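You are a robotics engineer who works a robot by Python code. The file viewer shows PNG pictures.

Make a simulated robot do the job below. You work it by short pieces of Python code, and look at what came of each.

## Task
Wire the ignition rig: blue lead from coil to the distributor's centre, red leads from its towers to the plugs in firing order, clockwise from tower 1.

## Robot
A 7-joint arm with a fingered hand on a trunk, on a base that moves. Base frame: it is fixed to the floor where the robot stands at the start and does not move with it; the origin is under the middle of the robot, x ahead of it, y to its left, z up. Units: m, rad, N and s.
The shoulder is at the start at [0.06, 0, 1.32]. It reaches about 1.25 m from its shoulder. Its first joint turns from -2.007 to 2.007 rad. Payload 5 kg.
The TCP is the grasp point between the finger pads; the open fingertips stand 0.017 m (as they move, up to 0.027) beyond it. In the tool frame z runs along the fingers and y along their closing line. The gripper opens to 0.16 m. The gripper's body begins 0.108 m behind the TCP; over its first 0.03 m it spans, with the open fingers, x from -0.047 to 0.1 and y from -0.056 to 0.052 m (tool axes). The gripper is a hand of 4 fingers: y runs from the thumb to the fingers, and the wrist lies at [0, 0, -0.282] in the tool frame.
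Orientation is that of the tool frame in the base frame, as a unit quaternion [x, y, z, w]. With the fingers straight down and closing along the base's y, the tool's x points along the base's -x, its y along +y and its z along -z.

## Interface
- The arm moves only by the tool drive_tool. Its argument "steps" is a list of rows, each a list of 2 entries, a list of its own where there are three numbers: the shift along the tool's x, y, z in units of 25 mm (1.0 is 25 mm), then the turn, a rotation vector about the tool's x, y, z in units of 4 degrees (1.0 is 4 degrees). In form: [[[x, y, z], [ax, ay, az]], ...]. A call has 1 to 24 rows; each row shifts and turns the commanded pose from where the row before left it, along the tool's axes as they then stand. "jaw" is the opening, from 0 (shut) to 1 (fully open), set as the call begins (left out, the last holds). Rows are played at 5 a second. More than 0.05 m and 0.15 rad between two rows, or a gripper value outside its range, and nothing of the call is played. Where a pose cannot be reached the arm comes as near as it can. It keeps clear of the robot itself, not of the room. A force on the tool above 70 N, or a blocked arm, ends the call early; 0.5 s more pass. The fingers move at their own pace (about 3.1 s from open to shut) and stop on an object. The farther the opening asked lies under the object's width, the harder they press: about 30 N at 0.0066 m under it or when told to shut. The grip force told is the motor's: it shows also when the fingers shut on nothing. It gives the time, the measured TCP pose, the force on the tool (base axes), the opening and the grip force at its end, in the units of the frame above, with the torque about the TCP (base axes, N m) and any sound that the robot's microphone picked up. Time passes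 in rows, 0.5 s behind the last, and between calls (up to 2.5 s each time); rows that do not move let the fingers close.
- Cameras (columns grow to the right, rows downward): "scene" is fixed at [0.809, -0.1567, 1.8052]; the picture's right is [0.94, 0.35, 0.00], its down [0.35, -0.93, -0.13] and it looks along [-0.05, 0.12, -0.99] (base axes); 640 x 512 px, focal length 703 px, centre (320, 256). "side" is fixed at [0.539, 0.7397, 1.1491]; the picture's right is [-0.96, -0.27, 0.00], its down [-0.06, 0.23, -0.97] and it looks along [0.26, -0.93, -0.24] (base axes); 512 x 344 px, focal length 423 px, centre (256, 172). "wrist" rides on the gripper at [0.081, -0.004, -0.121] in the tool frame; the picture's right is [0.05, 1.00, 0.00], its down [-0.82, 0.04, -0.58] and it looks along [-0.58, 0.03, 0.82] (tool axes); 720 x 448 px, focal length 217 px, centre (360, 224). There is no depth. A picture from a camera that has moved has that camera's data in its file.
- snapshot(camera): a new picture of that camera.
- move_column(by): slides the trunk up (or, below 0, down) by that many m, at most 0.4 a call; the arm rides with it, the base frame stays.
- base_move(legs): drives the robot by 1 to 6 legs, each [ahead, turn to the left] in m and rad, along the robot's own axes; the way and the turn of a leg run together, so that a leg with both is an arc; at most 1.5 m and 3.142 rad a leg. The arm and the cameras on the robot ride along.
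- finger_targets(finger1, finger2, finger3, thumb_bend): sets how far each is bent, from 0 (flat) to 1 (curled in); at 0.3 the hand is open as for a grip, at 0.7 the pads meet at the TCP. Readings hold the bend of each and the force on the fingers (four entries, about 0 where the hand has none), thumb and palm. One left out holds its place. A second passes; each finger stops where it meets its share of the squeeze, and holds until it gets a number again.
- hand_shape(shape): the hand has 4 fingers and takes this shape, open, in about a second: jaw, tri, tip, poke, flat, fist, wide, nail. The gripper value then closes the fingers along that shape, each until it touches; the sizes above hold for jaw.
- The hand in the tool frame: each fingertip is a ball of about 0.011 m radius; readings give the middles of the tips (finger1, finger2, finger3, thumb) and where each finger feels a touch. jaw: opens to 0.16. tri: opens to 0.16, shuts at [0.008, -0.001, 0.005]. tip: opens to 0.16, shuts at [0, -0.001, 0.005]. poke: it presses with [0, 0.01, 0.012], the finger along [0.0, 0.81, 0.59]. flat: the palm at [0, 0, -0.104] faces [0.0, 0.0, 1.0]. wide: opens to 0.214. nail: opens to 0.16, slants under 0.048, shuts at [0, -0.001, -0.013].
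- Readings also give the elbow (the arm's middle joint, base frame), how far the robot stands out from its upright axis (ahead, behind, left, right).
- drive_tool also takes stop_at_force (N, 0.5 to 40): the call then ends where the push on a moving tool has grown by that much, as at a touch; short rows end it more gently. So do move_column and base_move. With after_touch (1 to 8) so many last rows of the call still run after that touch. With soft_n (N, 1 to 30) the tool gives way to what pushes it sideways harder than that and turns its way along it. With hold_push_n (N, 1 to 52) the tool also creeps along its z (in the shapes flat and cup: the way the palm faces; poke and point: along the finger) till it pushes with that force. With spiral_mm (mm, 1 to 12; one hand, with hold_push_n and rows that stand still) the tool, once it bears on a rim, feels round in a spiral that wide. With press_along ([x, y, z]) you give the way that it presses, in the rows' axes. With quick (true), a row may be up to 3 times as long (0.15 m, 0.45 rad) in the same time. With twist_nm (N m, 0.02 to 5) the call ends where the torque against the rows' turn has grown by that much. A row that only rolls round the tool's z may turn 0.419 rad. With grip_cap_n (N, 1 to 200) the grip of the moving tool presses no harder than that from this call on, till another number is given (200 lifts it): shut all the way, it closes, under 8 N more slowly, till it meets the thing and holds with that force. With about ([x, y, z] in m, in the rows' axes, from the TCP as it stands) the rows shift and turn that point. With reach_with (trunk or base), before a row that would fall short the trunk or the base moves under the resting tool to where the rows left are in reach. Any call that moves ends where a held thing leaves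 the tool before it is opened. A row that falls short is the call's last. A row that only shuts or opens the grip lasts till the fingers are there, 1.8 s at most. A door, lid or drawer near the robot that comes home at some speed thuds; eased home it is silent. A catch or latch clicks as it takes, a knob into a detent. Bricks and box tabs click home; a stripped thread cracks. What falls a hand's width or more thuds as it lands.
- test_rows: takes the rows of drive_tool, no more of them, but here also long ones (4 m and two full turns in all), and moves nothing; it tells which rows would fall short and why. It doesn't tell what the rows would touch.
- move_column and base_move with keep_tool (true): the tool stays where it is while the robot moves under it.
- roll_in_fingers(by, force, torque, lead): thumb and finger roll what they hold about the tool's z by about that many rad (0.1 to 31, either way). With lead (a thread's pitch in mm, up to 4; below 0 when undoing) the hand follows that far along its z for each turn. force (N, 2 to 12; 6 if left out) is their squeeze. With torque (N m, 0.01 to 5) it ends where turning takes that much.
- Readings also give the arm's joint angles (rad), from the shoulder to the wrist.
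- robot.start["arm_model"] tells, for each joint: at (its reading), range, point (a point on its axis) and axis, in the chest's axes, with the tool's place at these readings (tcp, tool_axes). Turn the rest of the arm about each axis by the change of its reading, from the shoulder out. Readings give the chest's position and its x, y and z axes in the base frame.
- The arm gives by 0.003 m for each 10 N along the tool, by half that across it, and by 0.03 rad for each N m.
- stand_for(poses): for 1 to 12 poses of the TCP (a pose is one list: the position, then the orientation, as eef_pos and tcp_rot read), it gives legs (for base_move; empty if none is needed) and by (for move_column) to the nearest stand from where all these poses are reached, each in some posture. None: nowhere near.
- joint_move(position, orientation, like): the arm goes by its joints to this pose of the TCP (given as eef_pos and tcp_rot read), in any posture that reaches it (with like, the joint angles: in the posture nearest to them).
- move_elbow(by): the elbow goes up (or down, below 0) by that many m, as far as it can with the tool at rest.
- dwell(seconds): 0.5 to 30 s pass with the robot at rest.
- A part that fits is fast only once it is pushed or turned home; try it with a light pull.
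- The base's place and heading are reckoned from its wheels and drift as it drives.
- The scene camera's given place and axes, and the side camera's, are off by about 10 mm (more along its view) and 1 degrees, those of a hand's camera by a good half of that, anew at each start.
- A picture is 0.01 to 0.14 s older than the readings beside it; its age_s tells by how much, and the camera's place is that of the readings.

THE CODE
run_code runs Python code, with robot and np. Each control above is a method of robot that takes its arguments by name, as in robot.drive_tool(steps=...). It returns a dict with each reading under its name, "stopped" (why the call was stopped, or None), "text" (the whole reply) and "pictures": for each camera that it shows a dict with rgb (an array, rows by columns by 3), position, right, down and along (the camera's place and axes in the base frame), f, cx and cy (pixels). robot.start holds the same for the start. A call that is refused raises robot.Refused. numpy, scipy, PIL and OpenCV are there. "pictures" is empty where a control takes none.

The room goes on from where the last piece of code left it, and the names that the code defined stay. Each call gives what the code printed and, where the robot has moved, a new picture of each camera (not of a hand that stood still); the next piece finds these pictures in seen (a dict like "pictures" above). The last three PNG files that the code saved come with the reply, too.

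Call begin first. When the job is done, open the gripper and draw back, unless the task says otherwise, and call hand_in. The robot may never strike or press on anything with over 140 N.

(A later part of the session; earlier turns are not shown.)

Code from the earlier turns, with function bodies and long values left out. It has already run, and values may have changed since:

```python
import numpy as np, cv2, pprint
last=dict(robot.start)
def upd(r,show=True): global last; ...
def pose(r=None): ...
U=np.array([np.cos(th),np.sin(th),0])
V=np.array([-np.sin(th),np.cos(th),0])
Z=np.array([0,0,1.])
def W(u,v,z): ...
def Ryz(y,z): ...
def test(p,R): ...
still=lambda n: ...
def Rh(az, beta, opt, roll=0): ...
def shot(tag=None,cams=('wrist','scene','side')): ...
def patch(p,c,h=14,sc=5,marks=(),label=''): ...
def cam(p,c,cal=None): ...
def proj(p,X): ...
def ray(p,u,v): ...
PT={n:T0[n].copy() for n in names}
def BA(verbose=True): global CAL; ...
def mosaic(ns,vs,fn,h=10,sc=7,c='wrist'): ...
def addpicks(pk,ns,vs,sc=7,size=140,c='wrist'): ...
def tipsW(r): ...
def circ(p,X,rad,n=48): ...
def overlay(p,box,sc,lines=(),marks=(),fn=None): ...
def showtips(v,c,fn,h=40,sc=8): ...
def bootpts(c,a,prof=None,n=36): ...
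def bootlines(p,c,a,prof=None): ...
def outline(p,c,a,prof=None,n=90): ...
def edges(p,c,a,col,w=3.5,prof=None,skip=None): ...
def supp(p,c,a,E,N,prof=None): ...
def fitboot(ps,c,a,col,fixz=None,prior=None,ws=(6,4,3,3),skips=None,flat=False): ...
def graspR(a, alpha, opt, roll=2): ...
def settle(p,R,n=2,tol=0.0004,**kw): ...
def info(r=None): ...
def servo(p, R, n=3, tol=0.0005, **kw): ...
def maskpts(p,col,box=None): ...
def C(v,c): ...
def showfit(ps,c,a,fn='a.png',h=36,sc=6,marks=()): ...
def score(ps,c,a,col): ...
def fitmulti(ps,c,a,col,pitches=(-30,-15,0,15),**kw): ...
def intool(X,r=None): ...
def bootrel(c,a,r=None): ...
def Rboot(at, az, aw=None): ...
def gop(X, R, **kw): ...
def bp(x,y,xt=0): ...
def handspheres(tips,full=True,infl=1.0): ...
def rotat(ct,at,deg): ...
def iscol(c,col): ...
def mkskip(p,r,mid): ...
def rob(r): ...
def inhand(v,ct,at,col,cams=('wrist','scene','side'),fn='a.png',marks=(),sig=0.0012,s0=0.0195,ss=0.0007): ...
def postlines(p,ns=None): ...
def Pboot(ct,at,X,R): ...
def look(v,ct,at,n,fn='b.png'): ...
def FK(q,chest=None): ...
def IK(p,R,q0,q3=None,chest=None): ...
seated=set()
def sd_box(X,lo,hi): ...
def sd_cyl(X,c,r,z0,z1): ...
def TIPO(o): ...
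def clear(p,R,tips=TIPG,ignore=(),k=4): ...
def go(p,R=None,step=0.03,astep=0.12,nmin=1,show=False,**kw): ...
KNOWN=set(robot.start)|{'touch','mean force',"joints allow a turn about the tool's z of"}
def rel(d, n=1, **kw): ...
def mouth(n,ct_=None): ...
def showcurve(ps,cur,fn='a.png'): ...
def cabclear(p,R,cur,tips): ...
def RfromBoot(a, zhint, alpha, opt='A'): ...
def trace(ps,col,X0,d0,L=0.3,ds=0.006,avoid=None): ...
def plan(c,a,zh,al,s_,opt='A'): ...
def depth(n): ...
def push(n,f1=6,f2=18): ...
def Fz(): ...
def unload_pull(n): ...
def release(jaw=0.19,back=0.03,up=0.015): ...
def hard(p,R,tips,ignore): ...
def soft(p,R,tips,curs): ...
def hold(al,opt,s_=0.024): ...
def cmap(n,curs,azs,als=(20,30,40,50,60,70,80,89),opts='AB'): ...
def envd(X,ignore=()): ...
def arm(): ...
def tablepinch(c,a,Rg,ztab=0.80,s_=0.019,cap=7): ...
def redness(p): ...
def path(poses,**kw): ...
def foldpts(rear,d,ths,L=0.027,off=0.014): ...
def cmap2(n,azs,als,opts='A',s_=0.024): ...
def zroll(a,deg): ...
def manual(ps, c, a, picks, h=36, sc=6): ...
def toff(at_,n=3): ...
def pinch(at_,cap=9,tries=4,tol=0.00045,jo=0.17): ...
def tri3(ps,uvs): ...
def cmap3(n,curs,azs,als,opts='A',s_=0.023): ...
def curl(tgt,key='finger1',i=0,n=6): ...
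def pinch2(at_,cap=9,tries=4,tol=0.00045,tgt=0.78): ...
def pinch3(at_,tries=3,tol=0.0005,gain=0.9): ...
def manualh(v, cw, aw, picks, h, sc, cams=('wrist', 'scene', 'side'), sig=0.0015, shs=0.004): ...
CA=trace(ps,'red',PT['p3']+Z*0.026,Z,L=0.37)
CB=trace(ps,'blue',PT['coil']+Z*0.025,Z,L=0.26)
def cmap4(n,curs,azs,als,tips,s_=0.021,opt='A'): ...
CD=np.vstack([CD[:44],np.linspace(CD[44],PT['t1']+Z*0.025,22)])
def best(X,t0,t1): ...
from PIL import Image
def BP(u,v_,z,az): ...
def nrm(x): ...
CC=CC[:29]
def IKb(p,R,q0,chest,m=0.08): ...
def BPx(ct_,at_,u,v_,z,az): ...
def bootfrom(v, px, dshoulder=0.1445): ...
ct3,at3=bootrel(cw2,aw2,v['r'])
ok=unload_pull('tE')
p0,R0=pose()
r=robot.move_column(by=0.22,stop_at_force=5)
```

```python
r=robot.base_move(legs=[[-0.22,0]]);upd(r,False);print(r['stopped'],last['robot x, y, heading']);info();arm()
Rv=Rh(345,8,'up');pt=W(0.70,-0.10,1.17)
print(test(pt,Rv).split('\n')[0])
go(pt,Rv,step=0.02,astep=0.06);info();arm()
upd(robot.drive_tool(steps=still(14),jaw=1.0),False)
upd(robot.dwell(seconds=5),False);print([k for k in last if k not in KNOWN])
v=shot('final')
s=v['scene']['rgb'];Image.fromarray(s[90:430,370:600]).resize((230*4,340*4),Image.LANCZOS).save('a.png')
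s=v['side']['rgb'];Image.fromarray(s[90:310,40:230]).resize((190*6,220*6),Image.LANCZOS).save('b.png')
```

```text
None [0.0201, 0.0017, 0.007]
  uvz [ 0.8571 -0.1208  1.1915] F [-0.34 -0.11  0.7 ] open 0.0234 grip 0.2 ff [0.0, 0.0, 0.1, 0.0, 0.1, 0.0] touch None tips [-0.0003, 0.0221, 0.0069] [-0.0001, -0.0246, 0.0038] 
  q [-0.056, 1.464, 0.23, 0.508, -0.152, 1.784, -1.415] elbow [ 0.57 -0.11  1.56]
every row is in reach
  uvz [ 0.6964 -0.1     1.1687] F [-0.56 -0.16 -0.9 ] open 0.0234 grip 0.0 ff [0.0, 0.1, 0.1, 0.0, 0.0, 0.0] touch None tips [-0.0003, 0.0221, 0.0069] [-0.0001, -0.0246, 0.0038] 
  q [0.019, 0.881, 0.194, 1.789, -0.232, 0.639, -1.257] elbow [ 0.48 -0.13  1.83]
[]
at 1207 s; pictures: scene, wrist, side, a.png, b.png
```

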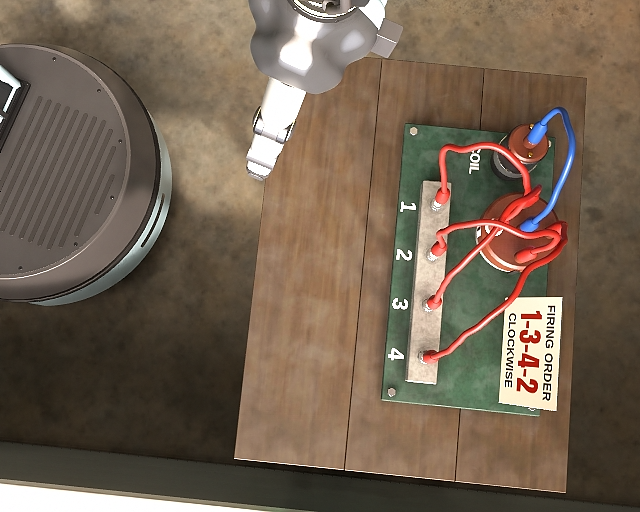

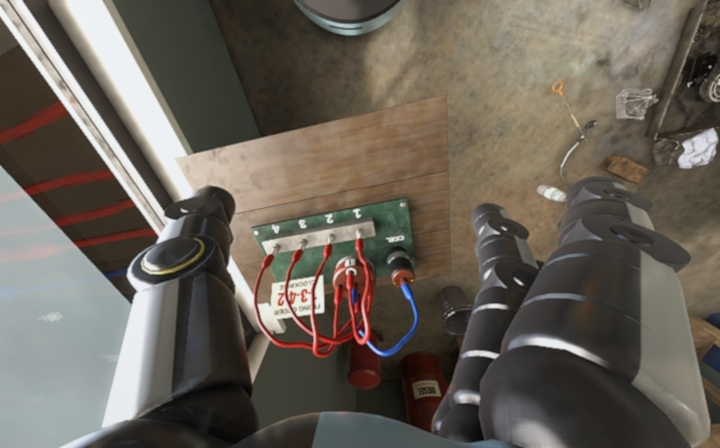

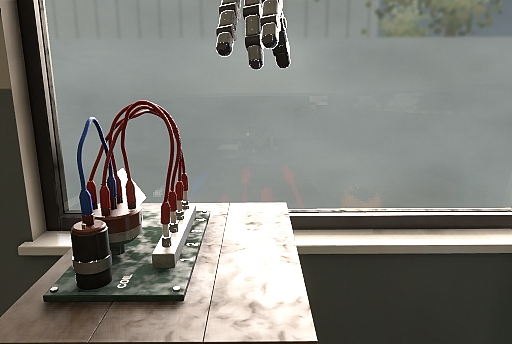

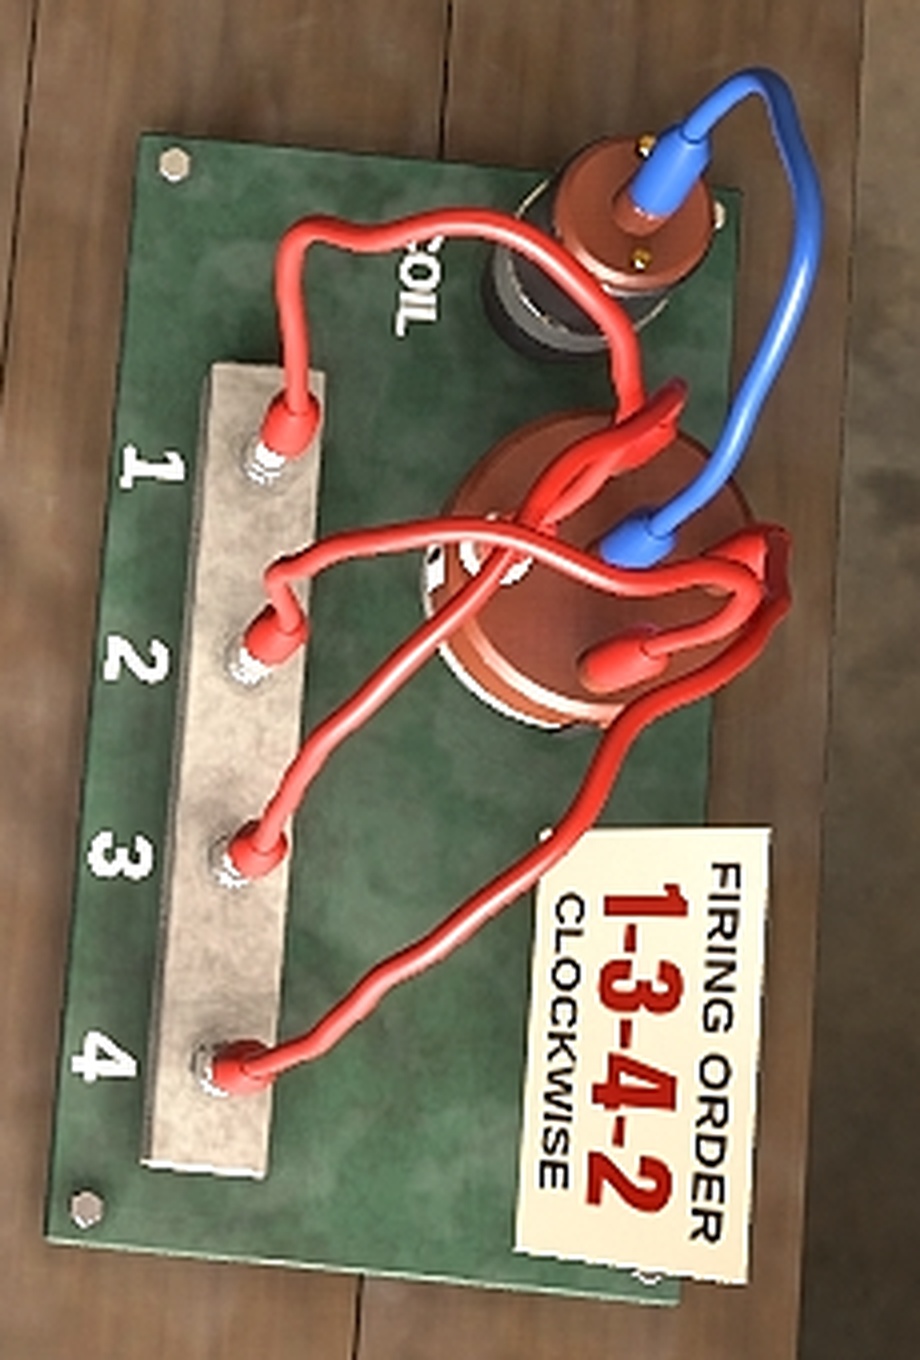

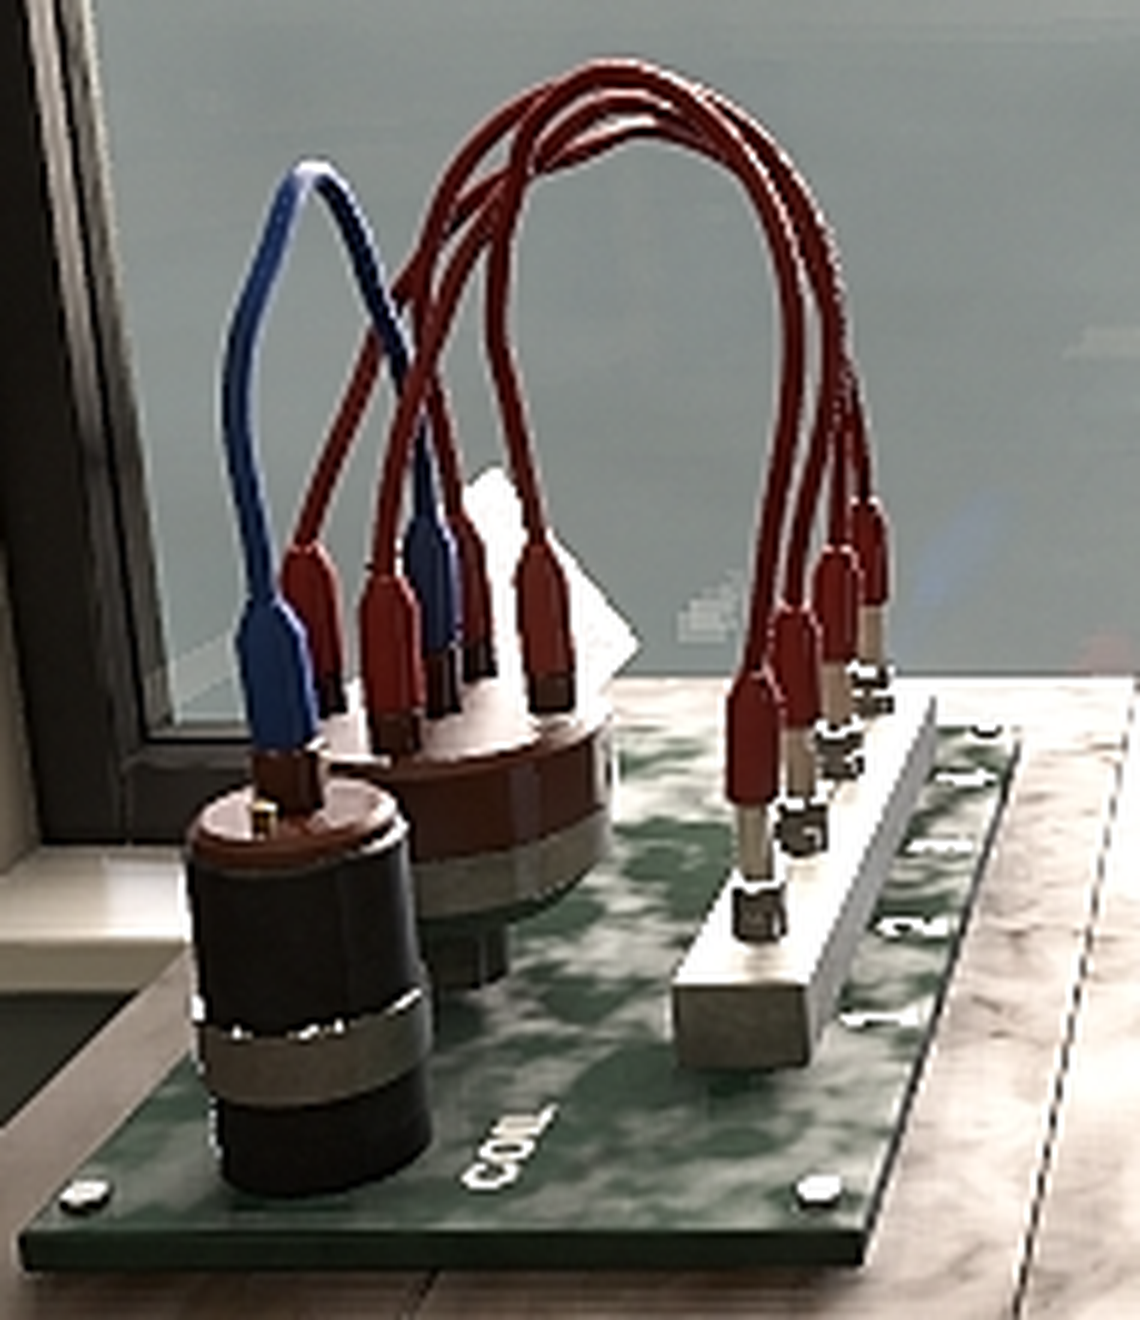

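```python
print(sorted(seated))
p=C(v,'side');L=[]
for n in PT:
    if n in seated:L+=bootlines(p,PT[n]-Z*0.015,-Z)
Image.fromarray(overlay(p,(70,160,200,240),12,L)).save('a.png')
p=C(v,'scene');L=[]
for n in PT:
    if n in seated:L+=bootlines(p,PT[n]-Z*0.015,-Z)
Image.fromarray(overlay(p,(410,110,580,380),5,L)).save('b.png')
```

```text
['coil', 'p1', 'p2', 'p3', 'p4', 't1', 'tC', 'tE', 'tN', 'tS']
at 1207 s; pictures: a.png, b.png
```

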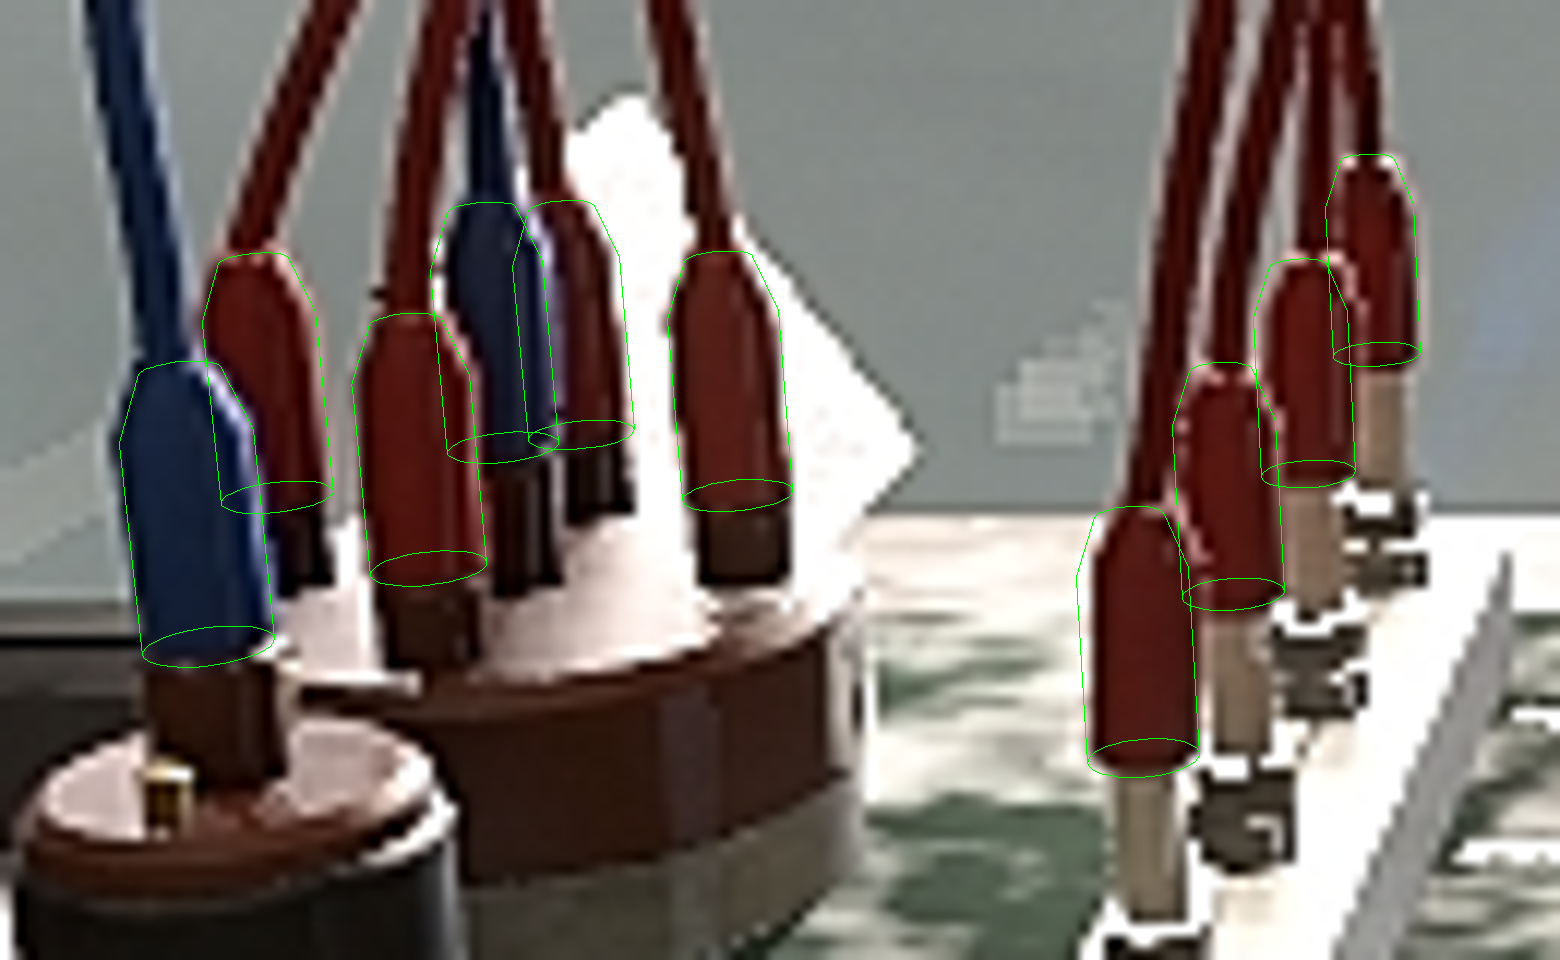

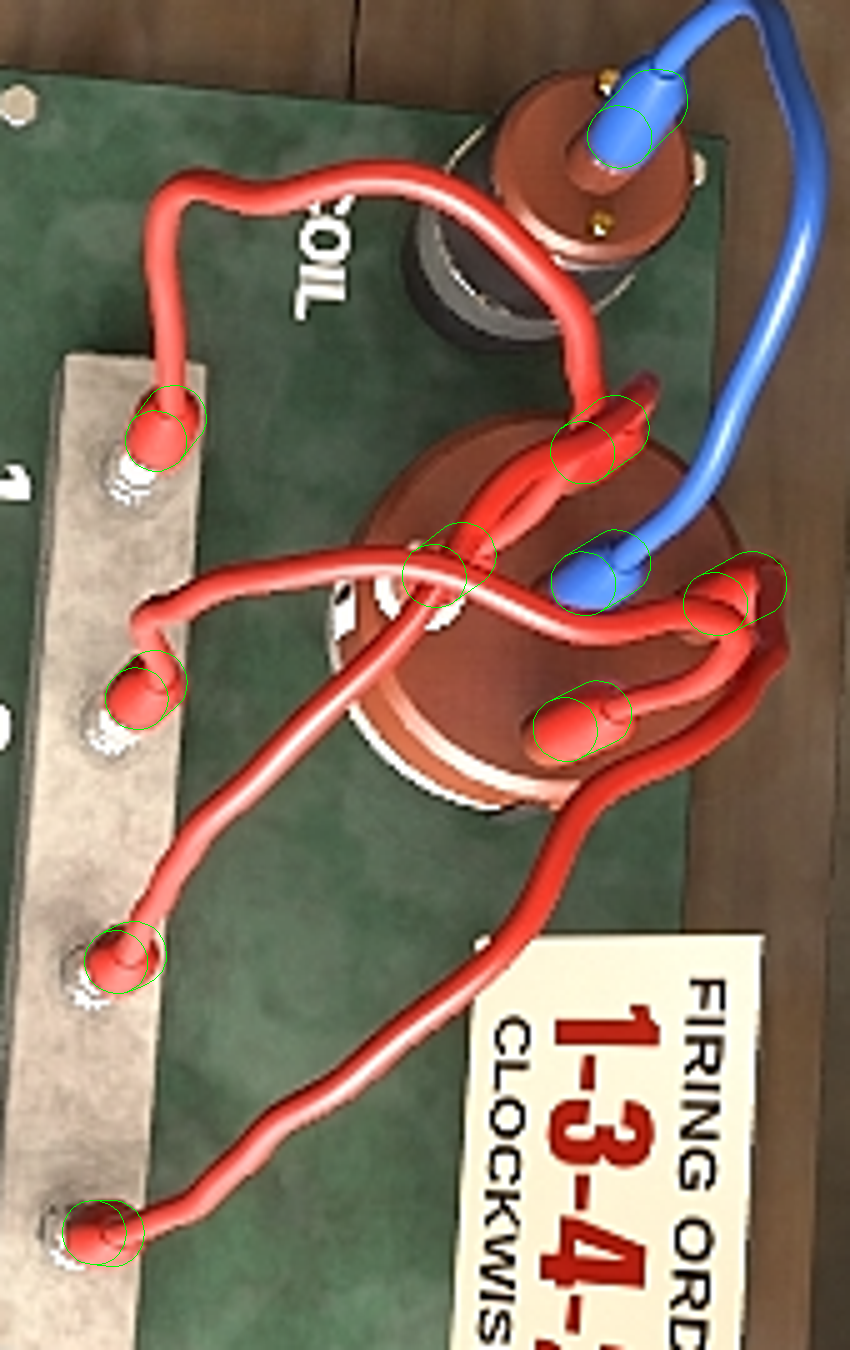

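Request:
hand_in()

```text
Handed in.
```

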